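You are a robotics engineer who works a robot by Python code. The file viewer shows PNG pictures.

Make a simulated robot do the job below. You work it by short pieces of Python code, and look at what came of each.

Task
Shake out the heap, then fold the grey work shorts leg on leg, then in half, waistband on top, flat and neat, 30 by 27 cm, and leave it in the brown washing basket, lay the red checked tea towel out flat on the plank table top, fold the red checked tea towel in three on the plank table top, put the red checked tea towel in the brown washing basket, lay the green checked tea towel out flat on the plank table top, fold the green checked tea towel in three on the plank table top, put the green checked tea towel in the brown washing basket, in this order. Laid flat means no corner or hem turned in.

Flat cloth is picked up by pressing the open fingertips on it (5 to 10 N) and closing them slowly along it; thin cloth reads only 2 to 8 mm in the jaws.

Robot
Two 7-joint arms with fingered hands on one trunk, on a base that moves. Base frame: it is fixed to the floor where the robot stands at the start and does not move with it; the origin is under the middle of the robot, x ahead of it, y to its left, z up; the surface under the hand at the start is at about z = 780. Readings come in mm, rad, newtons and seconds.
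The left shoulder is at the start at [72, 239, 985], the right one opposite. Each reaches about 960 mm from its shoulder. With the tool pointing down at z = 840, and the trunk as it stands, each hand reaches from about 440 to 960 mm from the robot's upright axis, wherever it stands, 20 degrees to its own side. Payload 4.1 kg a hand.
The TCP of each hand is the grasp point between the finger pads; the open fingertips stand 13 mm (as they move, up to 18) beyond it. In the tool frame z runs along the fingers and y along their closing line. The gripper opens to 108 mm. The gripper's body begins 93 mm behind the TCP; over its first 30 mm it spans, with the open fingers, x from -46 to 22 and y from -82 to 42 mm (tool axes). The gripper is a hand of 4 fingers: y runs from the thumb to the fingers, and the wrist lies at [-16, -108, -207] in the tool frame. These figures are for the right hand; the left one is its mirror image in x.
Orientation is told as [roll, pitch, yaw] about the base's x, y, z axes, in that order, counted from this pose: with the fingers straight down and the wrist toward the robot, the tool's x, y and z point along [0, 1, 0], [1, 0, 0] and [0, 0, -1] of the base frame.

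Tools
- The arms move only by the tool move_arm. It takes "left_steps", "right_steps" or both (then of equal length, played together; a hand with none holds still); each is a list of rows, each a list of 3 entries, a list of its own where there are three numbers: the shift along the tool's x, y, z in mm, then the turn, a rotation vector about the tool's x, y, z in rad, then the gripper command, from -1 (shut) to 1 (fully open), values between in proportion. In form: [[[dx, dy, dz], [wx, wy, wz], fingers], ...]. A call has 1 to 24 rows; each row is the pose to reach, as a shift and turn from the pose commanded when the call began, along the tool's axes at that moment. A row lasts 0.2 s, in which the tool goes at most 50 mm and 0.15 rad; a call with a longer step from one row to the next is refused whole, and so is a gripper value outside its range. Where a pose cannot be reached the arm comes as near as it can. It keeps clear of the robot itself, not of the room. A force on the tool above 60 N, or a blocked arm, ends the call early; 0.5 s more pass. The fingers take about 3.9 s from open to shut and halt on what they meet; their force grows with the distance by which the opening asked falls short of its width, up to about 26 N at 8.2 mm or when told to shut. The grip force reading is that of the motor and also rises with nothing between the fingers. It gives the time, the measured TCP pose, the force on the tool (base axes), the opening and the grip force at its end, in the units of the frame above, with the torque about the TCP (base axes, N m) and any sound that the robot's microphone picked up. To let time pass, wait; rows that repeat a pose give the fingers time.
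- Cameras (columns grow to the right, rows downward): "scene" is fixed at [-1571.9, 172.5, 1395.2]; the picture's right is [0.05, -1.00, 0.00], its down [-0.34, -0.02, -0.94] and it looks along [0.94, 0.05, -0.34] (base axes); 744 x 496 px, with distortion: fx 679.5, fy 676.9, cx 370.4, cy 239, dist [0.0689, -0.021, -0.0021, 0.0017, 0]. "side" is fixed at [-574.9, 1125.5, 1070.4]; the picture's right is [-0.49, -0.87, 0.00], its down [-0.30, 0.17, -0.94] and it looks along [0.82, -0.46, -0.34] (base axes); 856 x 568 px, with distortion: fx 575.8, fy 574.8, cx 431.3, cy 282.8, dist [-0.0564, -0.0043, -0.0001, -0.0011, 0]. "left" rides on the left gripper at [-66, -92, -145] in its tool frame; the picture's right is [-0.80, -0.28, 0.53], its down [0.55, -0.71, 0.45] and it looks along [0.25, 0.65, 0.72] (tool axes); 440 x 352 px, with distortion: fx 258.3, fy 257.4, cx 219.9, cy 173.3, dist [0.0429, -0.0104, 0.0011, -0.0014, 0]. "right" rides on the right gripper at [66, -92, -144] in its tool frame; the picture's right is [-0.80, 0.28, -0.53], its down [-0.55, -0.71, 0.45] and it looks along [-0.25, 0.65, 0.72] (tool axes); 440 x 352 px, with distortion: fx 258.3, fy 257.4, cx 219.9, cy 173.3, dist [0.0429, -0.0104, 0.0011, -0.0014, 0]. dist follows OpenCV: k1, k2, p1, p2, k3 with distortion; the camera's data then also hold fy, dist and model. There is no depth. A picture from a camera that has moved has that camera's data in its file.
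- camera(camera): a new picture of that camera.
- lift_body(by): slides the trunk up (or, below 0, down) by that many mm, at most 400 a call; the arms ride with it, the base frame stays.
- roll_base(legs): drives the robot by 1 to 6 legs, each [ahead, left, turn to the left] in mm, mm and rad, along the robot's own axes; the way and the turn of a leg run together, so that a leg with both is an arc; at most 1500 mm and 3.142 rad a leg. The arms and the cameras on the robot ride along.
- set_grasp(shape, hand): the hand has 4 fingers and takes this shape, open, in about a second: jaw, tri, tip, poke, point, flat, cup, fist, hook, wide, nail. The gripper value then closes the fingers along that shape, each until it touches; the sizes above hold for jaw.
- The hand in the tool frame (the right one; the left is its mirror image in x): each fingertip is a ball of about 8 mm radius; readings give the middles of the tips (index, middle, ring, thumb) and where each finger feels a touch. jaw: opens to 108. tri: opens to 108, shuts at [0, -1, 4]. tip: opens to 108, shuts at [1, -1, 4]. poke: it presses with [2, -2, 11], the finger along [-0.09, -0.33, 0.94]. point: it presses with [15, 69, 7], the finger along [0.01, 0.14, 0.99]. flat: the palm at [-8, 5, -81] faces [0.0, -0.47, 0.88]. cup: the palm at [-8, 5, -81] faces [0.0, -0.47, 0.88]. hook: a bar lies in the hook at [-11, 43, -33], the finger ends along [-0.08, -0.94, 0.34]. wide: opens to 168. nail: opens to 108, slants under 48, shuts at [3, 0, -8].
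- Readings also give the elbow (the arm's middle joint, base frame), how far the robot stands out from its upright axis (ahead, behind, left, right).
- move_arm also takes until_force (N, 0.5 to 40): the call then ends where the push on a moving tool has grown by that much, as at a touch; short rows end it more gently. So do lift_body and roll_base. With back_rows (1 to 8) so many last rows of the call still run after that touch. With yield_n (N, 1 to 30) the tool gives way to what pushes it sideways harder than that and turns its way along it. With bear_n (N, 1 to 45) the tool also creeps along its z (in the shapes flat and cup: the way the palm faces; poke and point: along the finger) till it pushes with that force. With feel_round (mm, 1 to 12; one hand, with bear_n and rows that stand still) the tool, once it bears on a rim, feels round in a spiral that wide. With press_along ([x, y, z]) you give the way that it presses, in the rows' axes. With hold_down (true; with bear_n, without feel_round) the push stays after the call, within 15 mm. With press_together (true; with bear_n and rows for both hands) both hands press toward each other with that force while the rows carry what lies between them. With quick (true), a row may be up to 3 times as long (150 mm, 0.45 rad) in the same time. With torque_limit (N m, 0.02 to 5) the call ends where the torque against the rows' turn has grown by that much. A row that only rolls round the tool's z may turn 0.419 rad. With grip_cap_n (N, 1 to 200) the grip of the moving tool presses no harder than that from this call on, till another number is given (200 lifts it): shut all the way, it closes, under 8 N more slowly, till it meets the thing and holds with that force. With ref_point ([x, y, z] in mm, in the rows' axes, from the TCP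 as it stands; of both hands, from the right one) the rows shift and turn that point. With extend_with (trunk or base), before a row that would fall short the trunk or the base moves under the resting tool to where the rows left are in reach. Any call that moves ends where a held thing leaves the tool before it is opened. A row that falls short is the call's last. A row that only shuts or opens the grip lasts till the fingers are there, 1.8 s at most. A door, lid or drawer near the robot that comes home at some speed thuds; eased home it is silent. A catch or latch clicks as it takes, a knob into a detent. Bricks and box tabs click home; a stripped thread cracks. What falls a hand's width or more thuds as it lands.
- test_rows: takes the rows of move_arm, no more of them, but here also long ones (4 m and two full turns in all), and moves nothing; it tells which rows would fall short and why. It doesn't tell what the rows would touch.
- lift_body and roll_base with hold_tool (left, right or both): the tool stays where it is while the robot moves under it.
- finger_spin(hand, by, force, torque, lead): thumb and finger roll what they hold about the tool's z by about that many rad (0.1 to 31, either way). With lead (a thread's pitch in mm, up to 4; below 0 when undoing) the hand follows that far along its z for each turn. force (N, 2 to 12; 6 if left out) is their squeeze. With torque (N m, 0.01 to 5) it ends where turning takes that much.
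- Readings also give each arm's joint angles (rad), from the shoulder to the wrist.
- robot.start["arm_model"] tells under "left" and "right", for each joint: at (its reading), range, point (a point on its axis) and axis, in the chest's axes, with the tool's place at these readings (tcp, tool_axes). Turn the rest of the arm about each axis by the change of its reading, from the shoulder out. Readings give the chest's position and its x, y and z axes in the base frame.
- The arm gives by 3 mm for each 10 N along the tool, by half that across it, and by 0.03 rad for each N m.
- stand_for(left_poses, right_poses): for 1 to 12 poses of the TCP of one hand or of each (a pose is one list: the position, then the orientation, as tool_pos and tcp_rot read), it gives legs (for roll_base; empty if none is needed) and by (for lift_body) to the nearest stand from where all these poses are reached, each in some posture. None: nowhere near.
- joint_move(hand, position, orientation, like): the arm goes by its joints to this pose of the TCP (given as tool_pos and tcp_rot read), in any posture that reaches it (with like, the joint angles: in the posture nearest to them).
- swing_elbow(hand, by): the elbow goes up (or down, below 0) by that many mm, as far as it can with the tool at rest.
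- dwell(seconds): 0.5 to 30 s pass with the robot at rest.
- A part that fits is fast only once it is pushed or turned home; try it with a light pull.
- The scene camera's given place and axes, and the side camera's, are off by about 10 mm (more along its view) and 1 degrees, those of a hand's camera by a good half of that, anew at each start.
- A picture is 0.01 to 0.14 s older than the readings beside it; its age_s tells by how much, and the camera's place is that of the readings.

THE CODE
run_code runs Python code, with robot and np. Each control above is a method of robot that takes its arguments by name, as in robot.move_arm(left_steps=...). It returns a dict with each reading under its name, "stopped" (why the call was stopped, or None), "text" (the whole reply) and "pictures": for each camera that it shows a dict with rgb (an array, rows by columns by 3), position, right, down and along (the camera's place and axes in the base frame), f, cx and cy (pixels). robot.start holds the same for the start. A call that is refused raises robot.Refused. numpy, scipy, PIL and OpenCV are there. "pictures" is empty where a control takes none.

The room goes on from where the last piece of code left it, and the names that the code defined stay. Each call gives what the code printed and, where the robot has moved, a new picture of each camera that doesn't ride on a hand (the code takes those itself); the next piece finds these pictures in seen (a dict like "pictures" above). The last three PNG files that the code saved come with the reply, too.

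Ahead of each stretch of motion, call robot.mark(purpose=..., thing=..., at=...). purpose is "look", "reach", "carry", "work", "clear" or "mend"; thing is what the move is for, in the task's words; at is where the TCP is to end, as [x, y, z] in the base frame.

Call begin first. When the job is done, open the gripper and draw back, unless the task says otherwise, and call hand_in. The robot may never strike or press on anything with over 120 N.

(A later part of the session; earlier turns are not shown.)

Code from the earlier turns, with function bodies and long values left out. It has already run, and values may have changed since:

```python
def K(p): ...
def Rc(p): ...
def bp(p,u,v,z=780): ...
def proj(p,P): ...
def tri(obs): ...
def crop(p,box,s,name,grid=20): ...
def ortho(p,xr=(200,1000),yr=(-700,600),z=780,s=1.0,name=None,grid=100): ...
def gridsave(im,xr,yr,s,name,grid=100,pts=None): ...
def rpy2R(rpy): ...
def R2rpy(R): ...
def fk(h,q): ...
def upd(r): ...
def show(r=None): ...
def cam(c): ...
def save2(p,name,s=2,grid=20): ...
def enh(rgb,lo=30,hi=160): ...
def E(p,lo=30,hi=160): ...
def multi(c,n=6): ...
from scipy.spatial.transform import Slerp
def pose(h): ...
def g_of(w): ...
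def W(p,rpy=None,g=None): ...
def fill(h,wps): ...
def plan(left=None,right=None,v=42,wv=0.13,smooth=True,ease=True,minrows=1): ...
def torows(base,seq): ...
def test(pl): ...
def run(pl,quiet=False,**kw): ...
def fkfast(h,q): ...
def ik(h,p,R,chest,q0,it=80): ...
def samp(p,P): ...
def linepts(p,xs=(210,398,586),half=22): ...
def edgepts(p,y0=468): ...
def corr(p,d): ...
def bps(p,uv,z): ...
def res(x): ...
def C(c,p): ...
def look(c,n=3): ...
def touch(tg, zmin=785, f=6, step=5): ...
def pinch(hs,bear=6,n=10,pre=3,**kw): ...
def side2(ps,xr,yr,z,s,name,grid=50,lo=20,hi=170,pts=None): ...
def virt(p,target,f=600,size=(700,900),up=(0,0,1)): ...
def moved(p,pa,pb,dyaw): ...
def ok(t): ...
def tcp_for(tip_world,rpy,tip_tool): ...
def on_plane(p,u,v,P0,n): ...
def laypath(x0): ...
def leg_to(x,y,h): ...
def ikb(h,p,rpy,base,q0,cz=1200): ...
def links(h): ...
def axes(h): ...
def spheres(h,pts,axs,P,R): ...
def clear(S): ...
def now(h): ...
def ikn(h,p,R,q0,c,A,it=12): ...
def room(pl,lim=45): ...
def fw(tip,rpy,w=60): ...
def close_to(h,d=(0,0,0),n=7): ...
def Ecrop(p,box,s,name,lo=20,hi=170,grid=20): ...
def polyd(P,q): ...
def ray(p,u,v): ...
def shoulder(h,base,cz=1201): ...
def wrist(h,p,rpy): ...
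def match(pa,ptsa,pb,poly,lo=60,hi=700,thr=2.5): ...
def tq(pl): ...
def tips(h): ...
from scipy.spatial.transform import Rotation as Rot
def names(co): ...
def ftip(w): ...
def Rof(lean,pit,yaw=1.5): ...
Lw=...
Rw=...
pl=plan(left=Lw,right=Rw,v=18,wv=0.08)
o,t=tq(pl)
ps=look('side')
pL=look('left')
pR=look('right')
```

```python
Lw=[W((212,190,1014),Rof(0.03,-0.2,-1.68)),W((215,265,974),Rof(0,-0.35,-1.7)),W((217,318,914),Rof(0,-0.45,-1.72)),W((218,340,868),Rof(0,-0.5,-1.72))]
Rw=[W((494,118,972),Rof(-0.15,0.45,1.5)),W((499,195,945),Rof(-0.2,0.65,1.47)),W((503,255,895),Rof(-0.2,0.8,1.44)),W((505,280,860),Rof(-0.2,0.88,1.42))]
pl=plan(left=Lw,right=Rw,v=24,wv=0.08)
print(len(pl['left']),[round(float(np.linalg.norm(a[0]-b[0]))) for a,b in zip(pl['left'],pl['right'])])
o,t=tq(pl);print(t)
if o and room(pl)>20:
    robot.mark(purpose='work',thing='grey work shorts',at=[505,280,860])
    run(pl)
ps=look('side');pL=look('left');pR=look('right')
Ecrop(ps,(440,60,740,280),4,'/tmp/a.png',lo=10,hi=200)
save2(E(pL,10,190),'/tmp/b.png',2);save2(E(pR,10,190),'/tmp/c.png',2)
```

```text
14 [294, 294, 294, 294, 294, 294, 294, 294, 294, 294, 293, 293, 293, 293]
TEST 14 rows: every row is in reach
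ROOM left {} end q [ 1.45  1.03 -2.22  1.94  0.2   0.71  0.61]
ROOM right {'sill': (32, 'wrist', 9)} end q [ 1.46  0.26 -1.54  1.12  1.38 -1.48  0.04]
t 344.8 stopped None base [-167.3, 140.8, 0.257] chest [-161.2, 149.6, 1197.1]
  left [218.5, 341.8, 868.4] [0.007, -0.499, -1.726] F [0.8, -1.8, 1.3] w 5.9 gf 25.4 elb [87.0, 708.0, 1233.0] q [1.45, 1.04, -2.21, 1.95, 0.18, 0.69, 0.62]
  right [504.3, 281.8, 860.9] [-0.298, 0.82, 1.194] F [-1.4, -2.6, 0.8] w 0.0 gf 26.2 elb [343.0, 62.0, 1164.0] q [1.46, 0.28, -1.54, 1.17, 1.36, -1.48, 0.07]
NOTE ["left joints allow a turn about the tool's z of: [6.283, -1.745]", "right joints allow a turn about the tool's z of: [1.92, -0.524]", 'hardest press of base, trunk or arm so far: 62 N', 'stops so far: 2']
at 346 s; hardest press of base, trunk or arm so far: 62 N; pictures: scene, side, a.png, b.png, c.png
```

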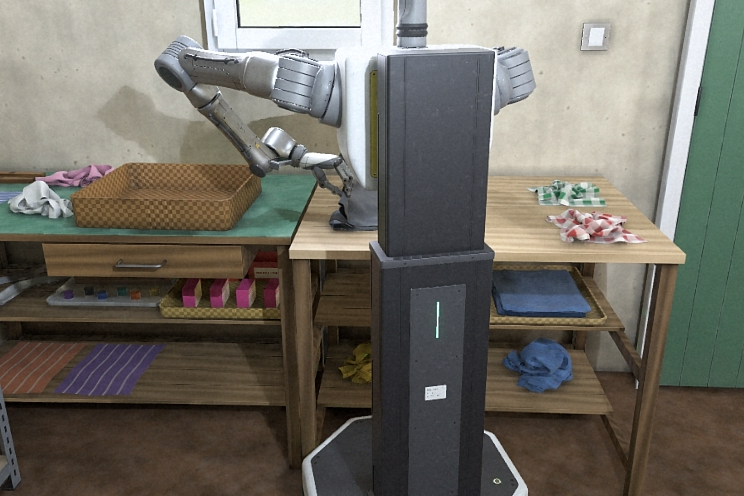

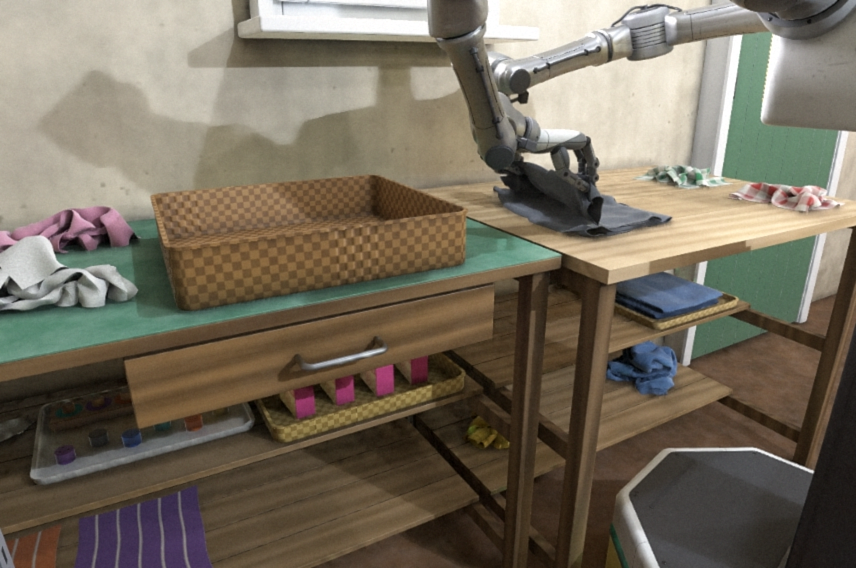

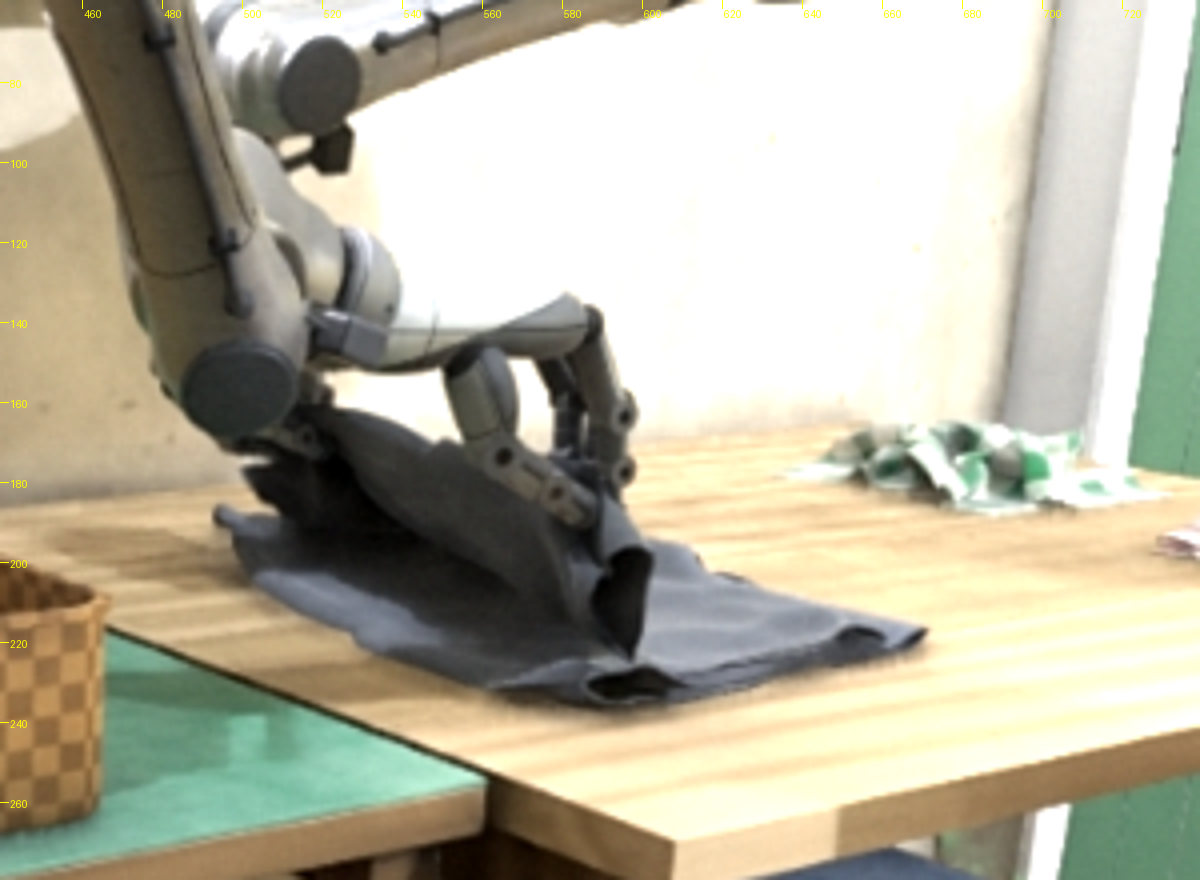

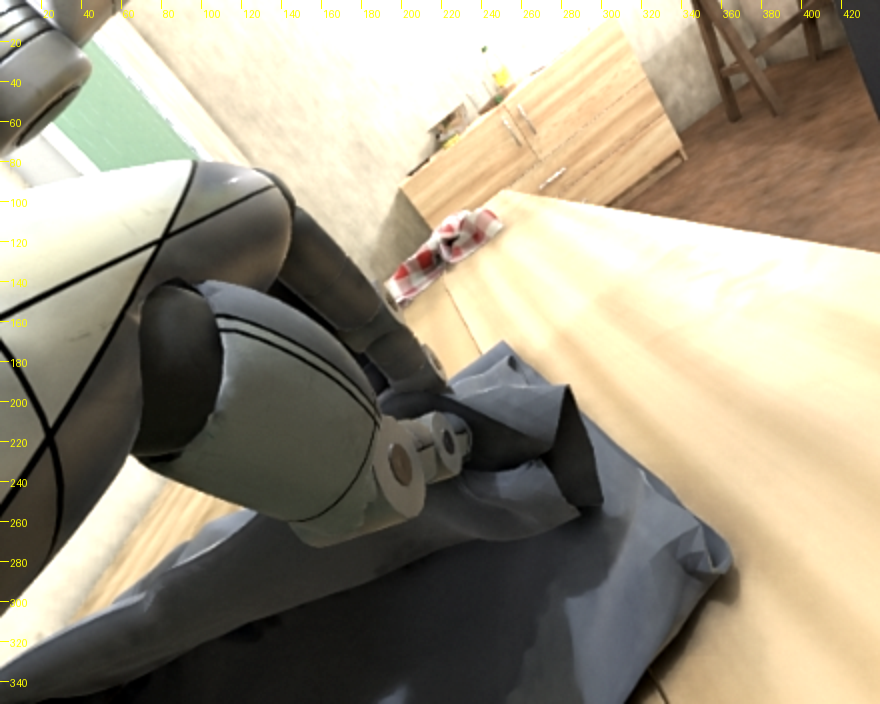

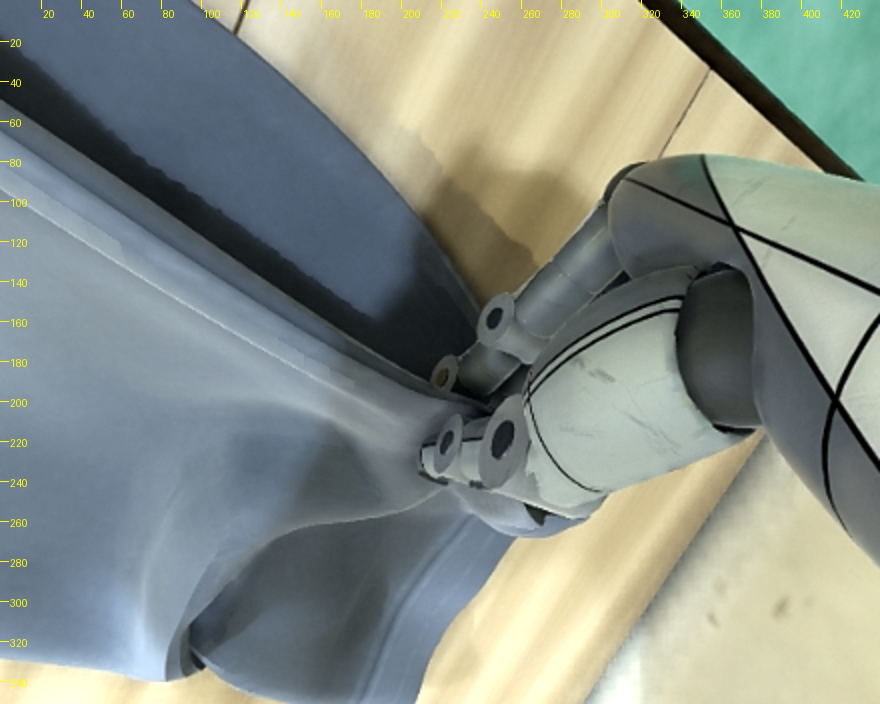

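```python
side2([pR],(330,700),(0,420),795,2.4,'/tmp/a.png',lo=10,hi=190)
side2([pL],(120,480),(50,450),795,2.4,'/tmp/b.png',lo=0,hi=150)
Ecrop(ps,(485,150,685,245),6,'/tmp/c.png',lo=0,hi=130)
```

```text
at 346 s; hardest press of base, trunk or arm so far: 62 N; pictures: t.png, b.png, c.png
```

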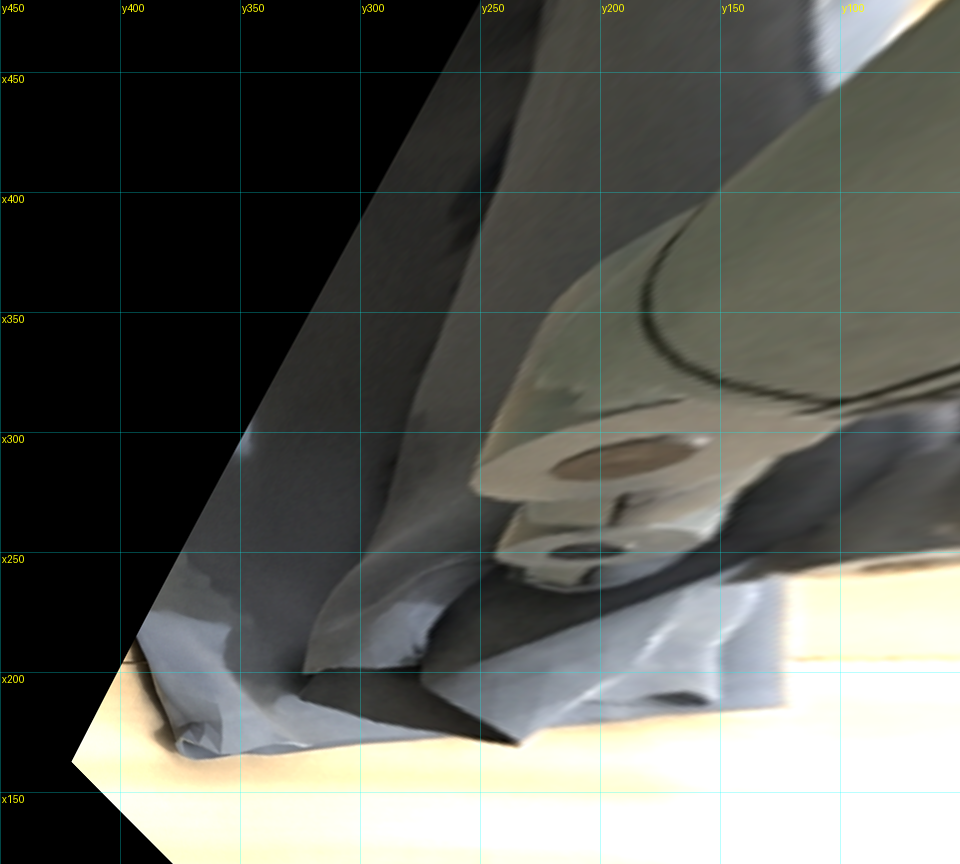

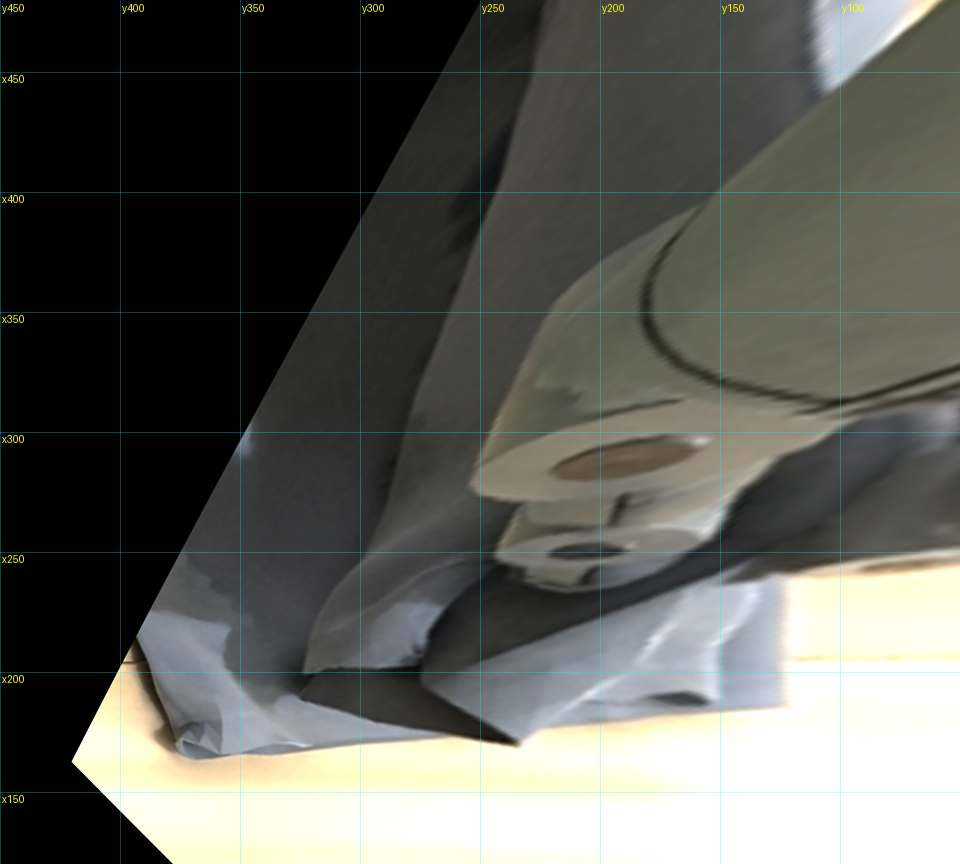

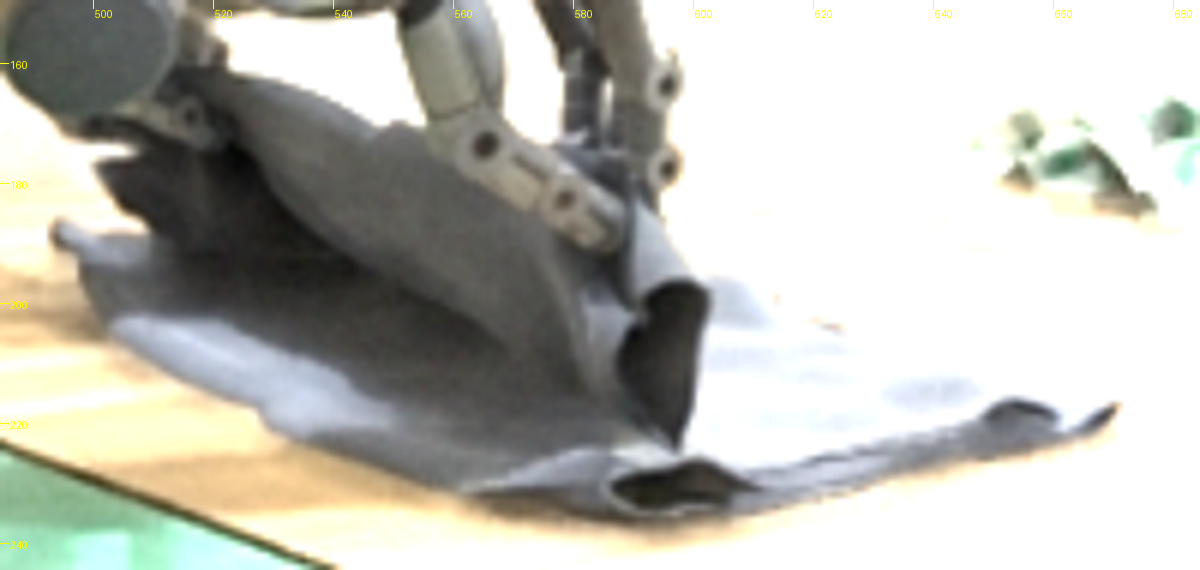

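```python
side2([pR],(250,700),(0,420),795,2.2,'/tmp/a.png',lo=10,hi=190)
Ecrop(pR,(0,120,330,352),3,'/tmp/b.png',lo=30,hi=180)
print(pR['position'])
```

```text
[ 414.05091629  337.72383217 1008.96867073]
at 346 s; hardest press of base, trunk or arm so far: 62 N; pictures: t.png, a.png, b.png
```

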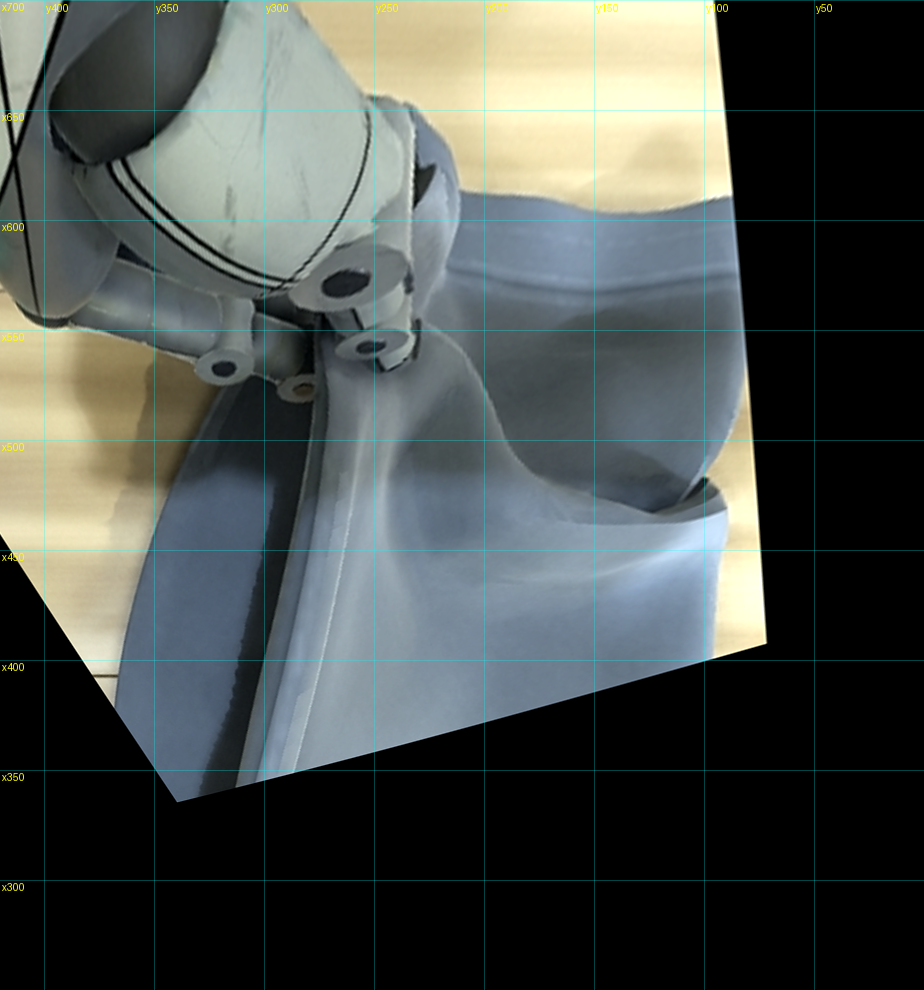

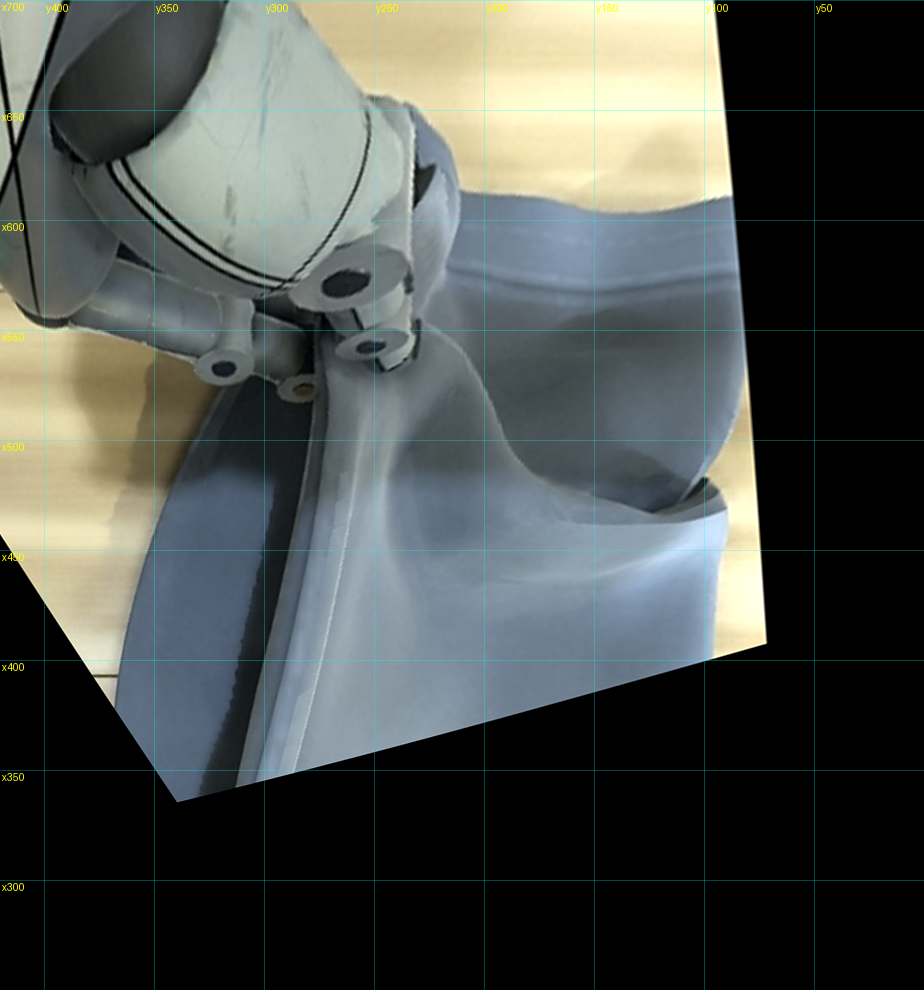

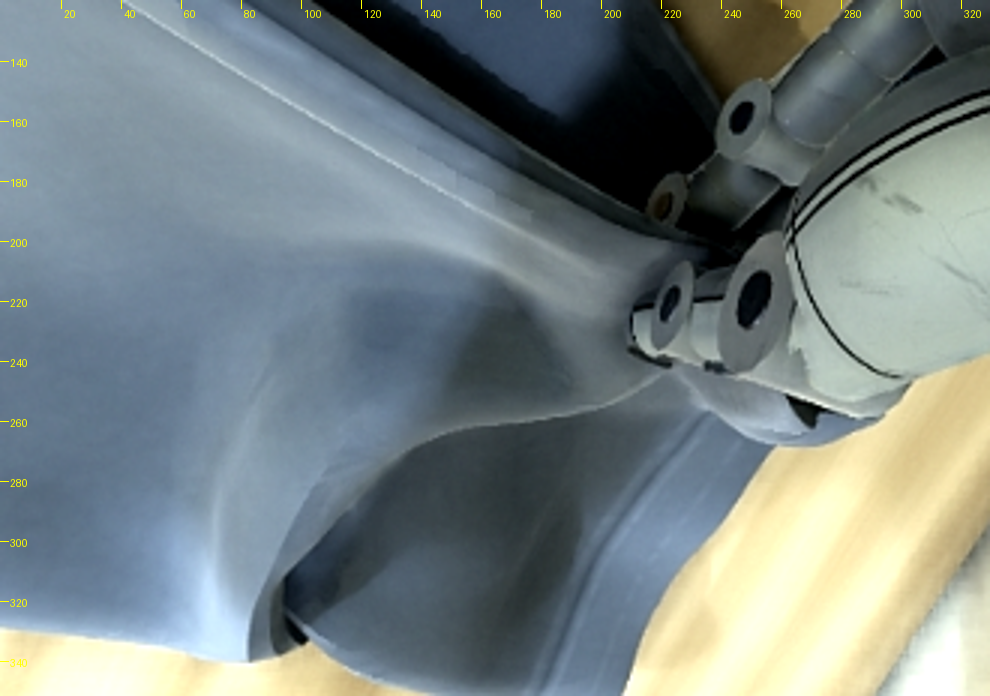

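```python
Lw=[W((214,362,842),Rof(-0.05,-0.45,-1.72)),W((212,374,820),Rof(-0.1,-0.42,-1.72))]
Rw=[W((501,294,840),Rof(-0.2,0.9,1.4)),W((499,303,824),Rof(-0.2,0.9,1.38))]
pl=plan(left=Lw,right=Rw,v=14,wv=0.08)
print(len(pl['left']),[round(float(np.linalg.norm(a[0]-b[0]))) for a,b in zip(pl['left'],pl['right'])])
o,t=tq(pl);print(t)
if o and room(pl)>18:
    robot.mark(purpose='work',thing='grey work shorts',at=[499,303,824])
    run(pl)
    ps=look('side');pL=look('left');pR=look('right')
    Ecrop(ps,(485,150,685,245),6,'/tmp/c.png',lo=0,hi=150)
    save2(E(pL,0,170),'/tmp/b.png',2);save2(E(pR,10,190),'/tmp/a.png',2)
    print(tips('left'),tips('right'))
```

```text
6 [293, 294, 294, 295, 295, 296]
TEST 6 rows: every row is in reach
ROOM left {'bk_near': (28, 'wrist', 5), 'bk_right': (26, 'wrist', 5)} end q [ 1.37  1.07 -2.22  1.92  0.13  0.62  0.5 ]
ROOM right {} end q [ 1.42  0.14 -1.56  0.93  1.37 -1.46  0.02]
t 347.2 stopped None base [-167.3, 140.8, 0.257] chest [-161.4, 149.8, 1197.0]
  left [212.8, 374.8, 819.5] [0.108, -0.403, -1.761] F [4.8, -2.0, 3.6] w 5.9 gf 25.6 elb [72.0, 718.0, 1215.0] q [1.38, 1.07, -2.23, 1.93, 0.14, 0.61, 0.49]
  right [499.4, 303.7, 823.6] [-0.295, 0.841, 1.161] F [-2.4, -3.7, 1.2] w 0.0 gf 25.9 elb [321.0, 103.0, 1135.0] q [1.42, 0.15, -1.55, 0.96, 1.36, -1.46, 0.03]
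NOTE ["left joints allow a turn about the tool's z of: [4.014, -2.793]", "right joints allow a turn about the tool's z of: [1.571, -0.349]", 'hardest press of base, trunk or arm so far: 62 N', 'stops so far: 2']
[[207.59881741 360.24130229 820.37864713]
 [222.03409657 365.77949646 820.41212741]
 [237.60400932 365.40137022 823.6408791 ]
 [209.86323389 375.01162589 820.72499768]] [[490.23262963 303.35744712 818.30736569]
 [506.33630786 299.89892049 819.06244252]
 [525.2738464  298.39339265 828.19934681]
 [496.2710976  295.35333046 827.17534297]]
at 347 s; hardest press of base, trunk or arm so far: 62 N; pictures: scene, side, c.png, b.png, a.png
```

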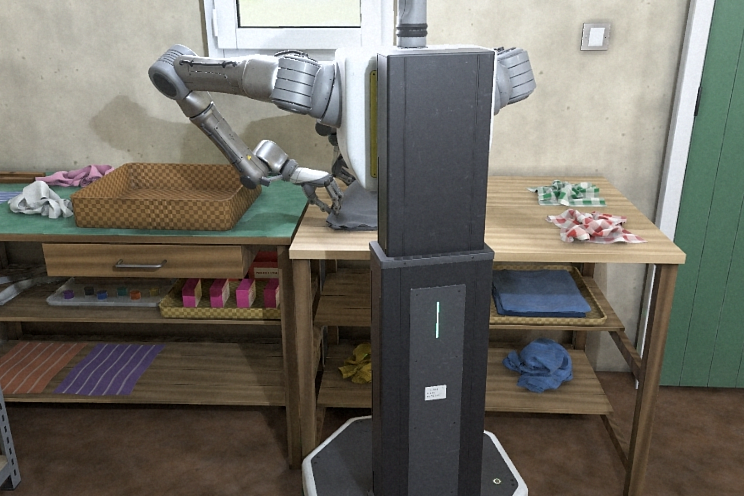

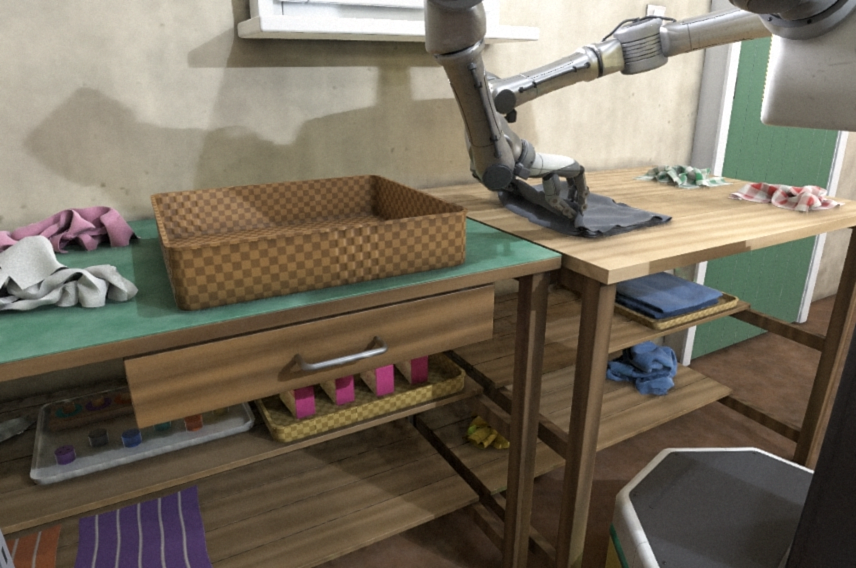

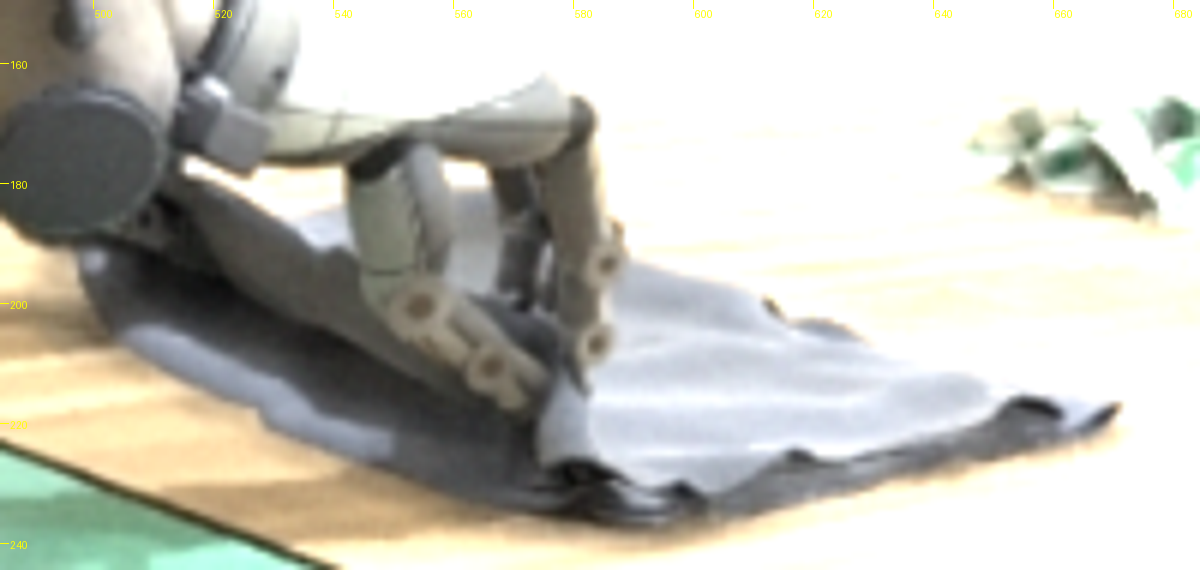

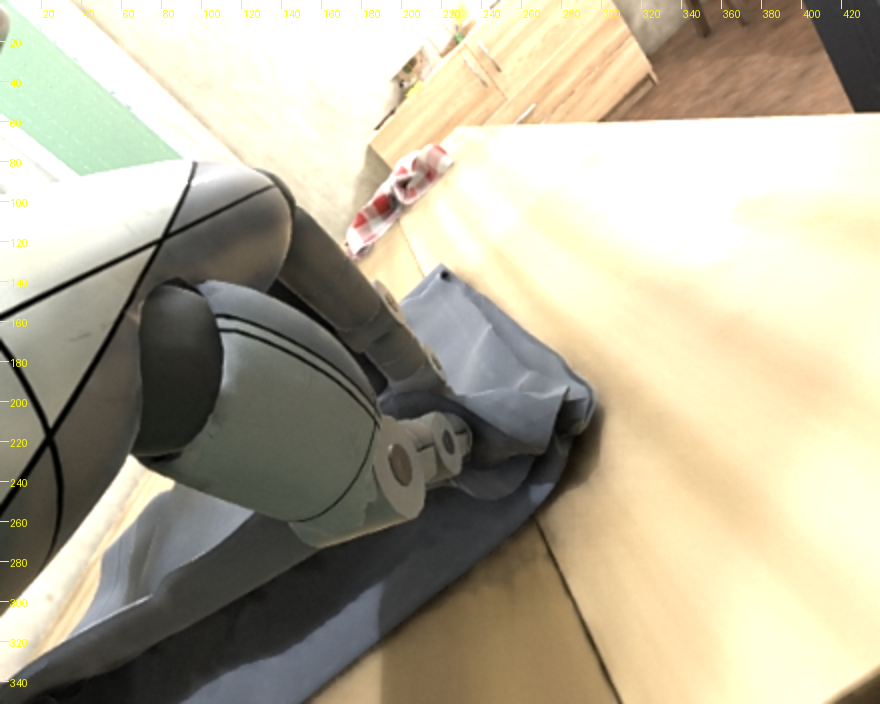

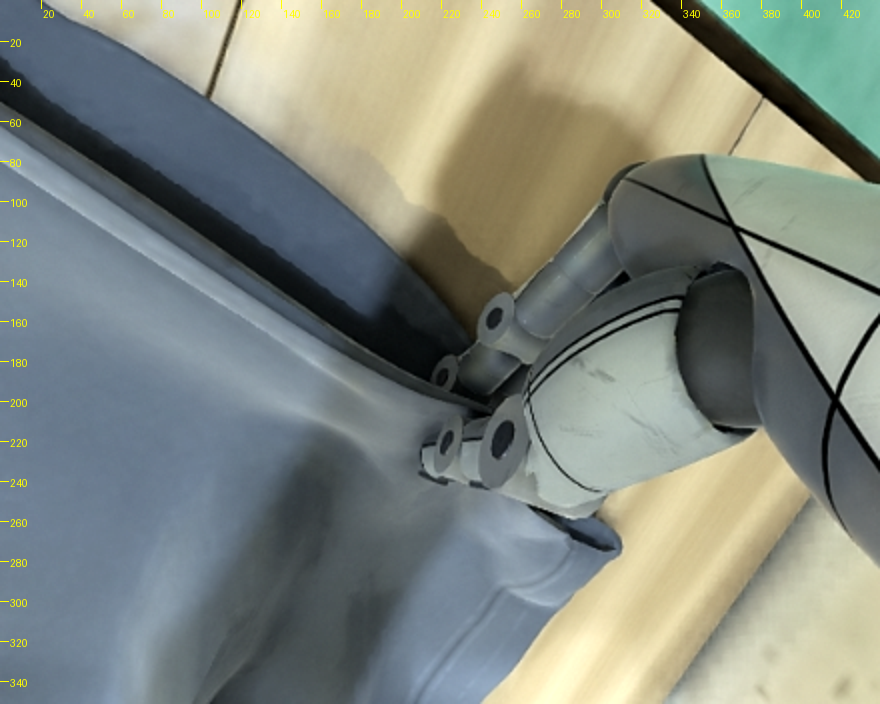

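```python
g=g_of(30)
Lw=[W((213,384,822),Rof(-0.1,-0.36,-1.72),g),W((214,405,830),Rof(-0.1,-0.27,-1.72),g),W((214,420,870),Rof(-0.1,-0.2,-1.7),g)]
Rw=[W((500,309,824),Rof(-0.2,0.88,1.38),g),W((506,348,828),Rof(-0.2,0.8,1.36),g),W((500,372,870),Rof(-0.2,0.6,1.3),g)]
pl=plan(left=Lw,right=Rw,v=14,wv=0.08)
for h in pl:
    p,R=pose(h);a=pl[h]
    first=(Lw if h=='left' else Rw)[0]
    pre=[(p+(first[0]-p)*k/6,Slerp([0,1],Rot.from_matrix([R,first[1]]))(k/6).as_matrix(),g) for k in range(1,7)]
    pl[h]=pre+[(q,Rr,g) for q,Rr,_ in a[2:]]
print(len(pl['left']))
o,t=tq(pl);print(t)
if o and room(pl)>18:
    robot.mark(purpose='clear',thing='grey work shorts',at=[500,372,870])
    run(pl)
    ps=look('side');pL=look('left');pR=look('right')
    Ecrop(ps,(485,150,685,245),6,'/tmp/c.png',lo=0,hi=150)
    save2(E(pL,0,170),'/tmp/b.png',2);save2(E(pR,10,190),'/tmp/a.png',2)
```

```text
13
TEST 13 rows: every row is in reach
ROOM left {'bk_near': (29, 'wrist', 0), 'bk_right': (27, 'wrist', 0)} end q [ 1.65  1.16 -2.41  2.04  0.03  0.5   0.66]
ROOM right {} end q [ 1.46  0.22 -1.45  1.12  1.31 -1.29  0.18]
t 351.0 stopped None base [-167.3, 140.8, 0.257] chest [-161.6, 150.0, 1198.3]
  left [213.4, 418.5, 870.1] [0.096, -0.187, -1.721] F [0.8, -0.9, 1.3] w 31.9 gf 0.0 elb [42.0, 730.0, 1281.0] q [1.56, 1.2, -2.27, 2.02, -0.18, 0.52, 0.85]
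  right [500.6, 371.0, 869.8] [-0.225, 0.543, 1.175] F [-0.1, -3.0, -0.6] w 32.5 gf 0.1 elb [336.0, 83.0, 1165.0] q [1.47, 0.23, -1.47, 1.13, 1.33, -1.29, 0.19]
NOTE ["left joints allow a turn about the tool's z of: [4.189, -1.571]", "right joints allow a turn about the tool's z of: [1.571, -0.524]", 'hardest press of base, trunk or arm so far: 62 N', 'stops so far: 2']
at 351 s; hardest press of base, trunk or arm so far: 62 N; pictures: scene, side, c.png, b.png, a.png
```

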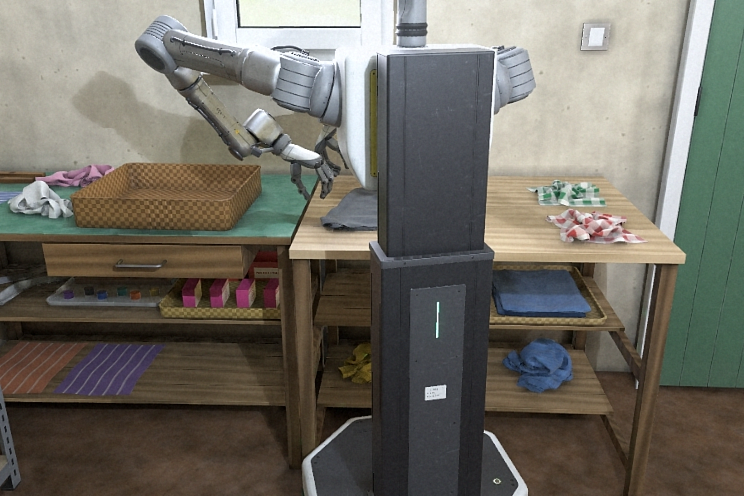

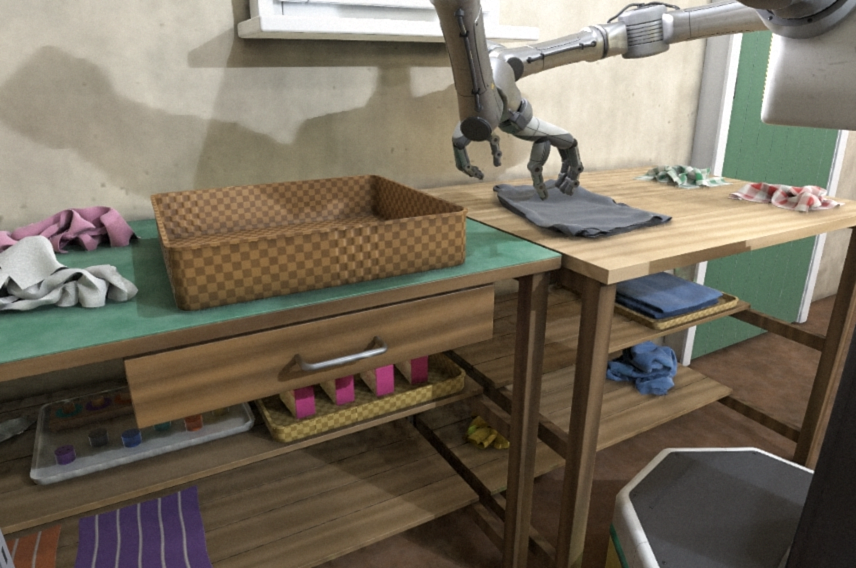

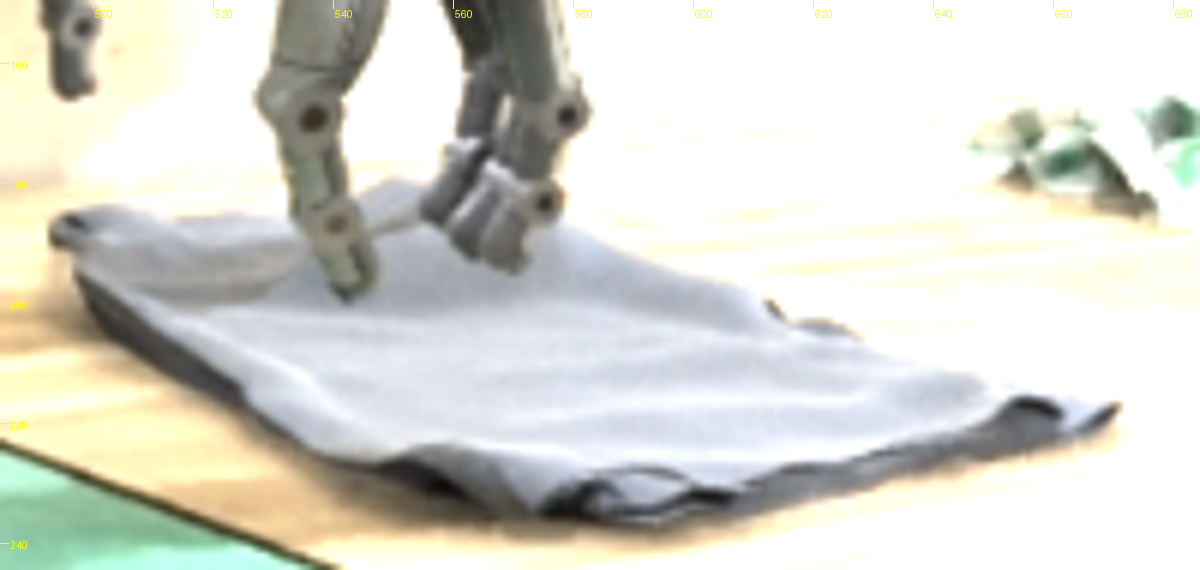

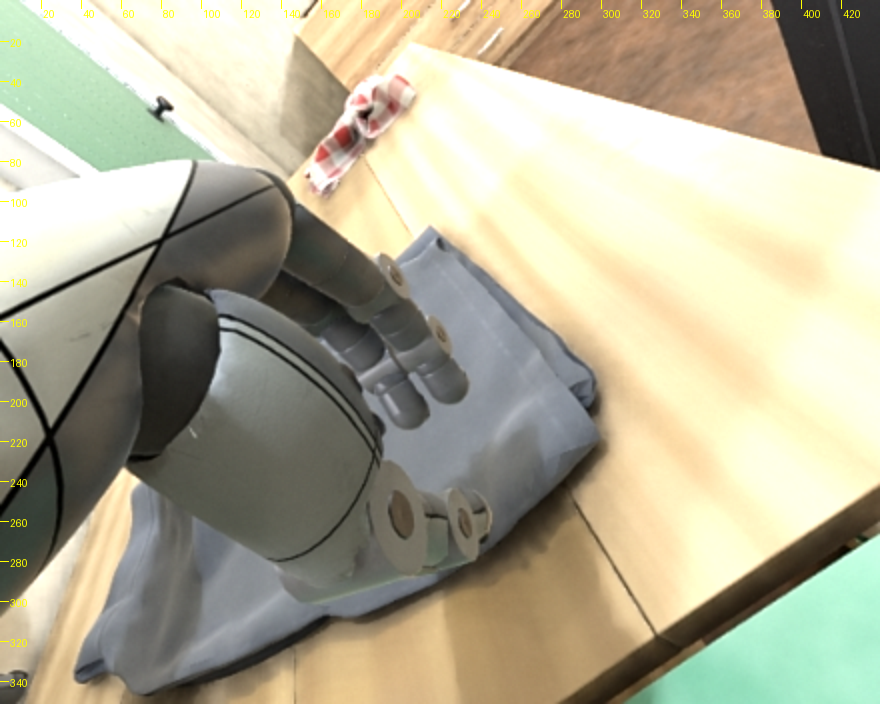

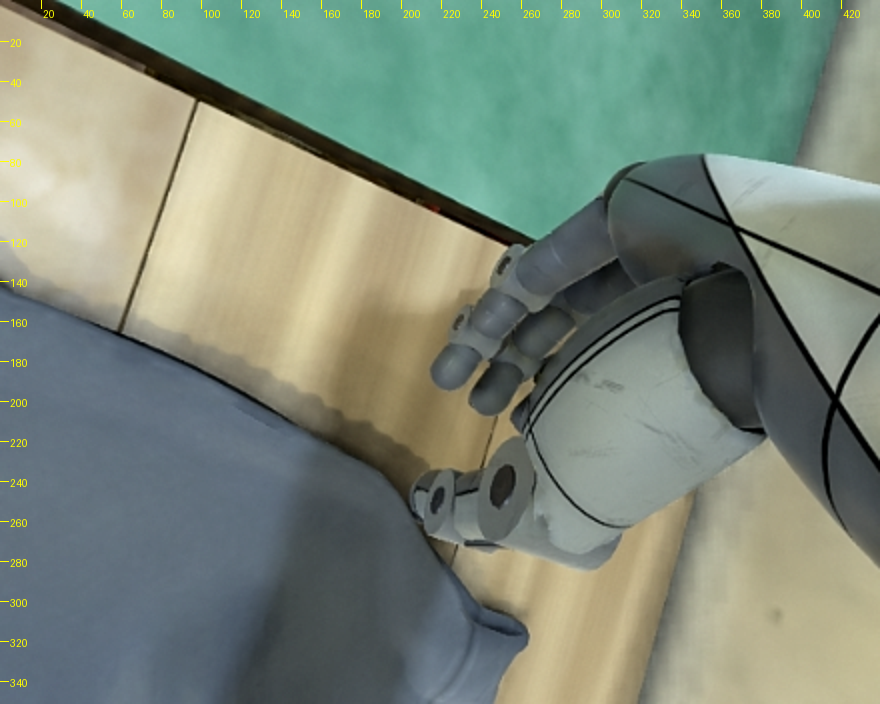

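```python
show()
side2([pL],(120,680),(30,450),797,1.8,'/tmp/a.png',lo=0,hi=170)
side2([pR],(250,700),(150,480),797,1.8,'/tmp/b.png',lo=10,hi=190)
```

```text
t 351.0 stopped None base [-167.3, 140.8, 0.257] chest [-161.6, 150.0, 1198.3]
  left [213.4, 418.5, 870.1] [0.096, -0.187, -1.721] F [0.8, -0.9, 1.3] w 31.9 gf 0.0 elb [42.0, 730.0, 1281.0] q [1.56, 1.2, -2.27, 2.02, -0.18, 0.52, 0.85]
  right [500.6, 371.0, 869.8] [-0.225, 0.543, 1.175] F [-0.1, -3.0, -0.6] w 32.5 gf 0.1 elb [336.0, 83.0, 1165.0] q [1.47, 0.23, -1.47, 1.13, 1.33, -1.29, 0.19]
at 351 s; hardest press of base, trunk or arm so far: 62 N; pictures: a.png, t.png, b.png
```

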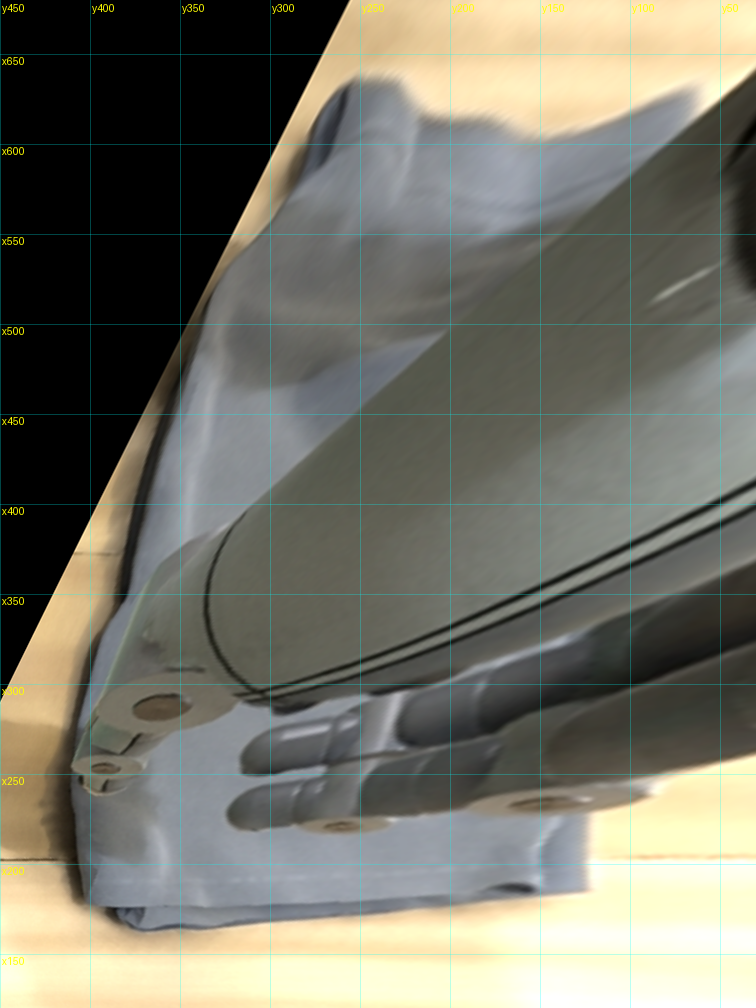

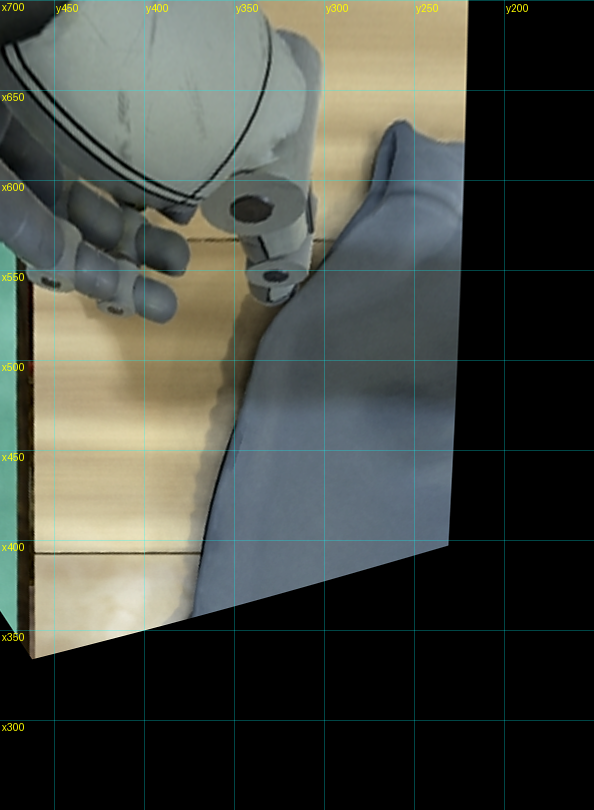

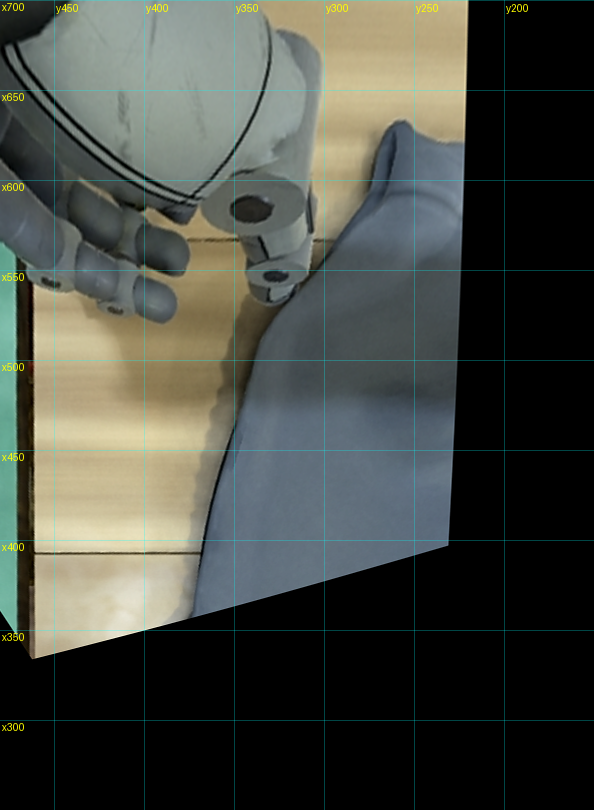

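```python
def Rh(roll,pit,yaw): return rpy2R([roll,pit,yaw])
g=g_of(80)
for sg in (1,-1): print(sg,np.round(Rh(0.11*sg,0,0)[:,2],2))
# hand bodies lean apart: right tool points to +y, left tool points to -y
RRm=Rh(0.11,-0.03,-0.08);RLm=Rh(-0.11,-0.03,-0.14)
Rw=[W((470,290,925),(-0.05,0.3,0.8),g),W((410,170,930),(0.08,0.05,0.15),g),W((390,140,900),RRm,g)]
Lw=[W((240,415,925),(0.05,-0.1,-1.3),g),W((350,370,930),(-0.08,-0.03,-0.5),g),W((410,320,900),RLm,g)]
pl=plan(left=Lw,right=Rw,v=40,wv=0.13)
print(len(pl['left']));o,t=tq(pl);print(t);room(pl)
```

```text
1 [ 0.    0.11 -0.99]
-1 [ 0.   -0.11 -0.99]
15
TEST 15 rows: every row is in reach
ROOM left {} end q [ 1.67  0.8  -2.08  2.06  0.43 -0.7   1.96]
ROOM right {} end q [ 1.    0.95 -1.39  2.4   0.45 -1.68  2.03]
at 351 s; hardest press of base, trunk or arm so far: 62 N; pictures: scene, side
```

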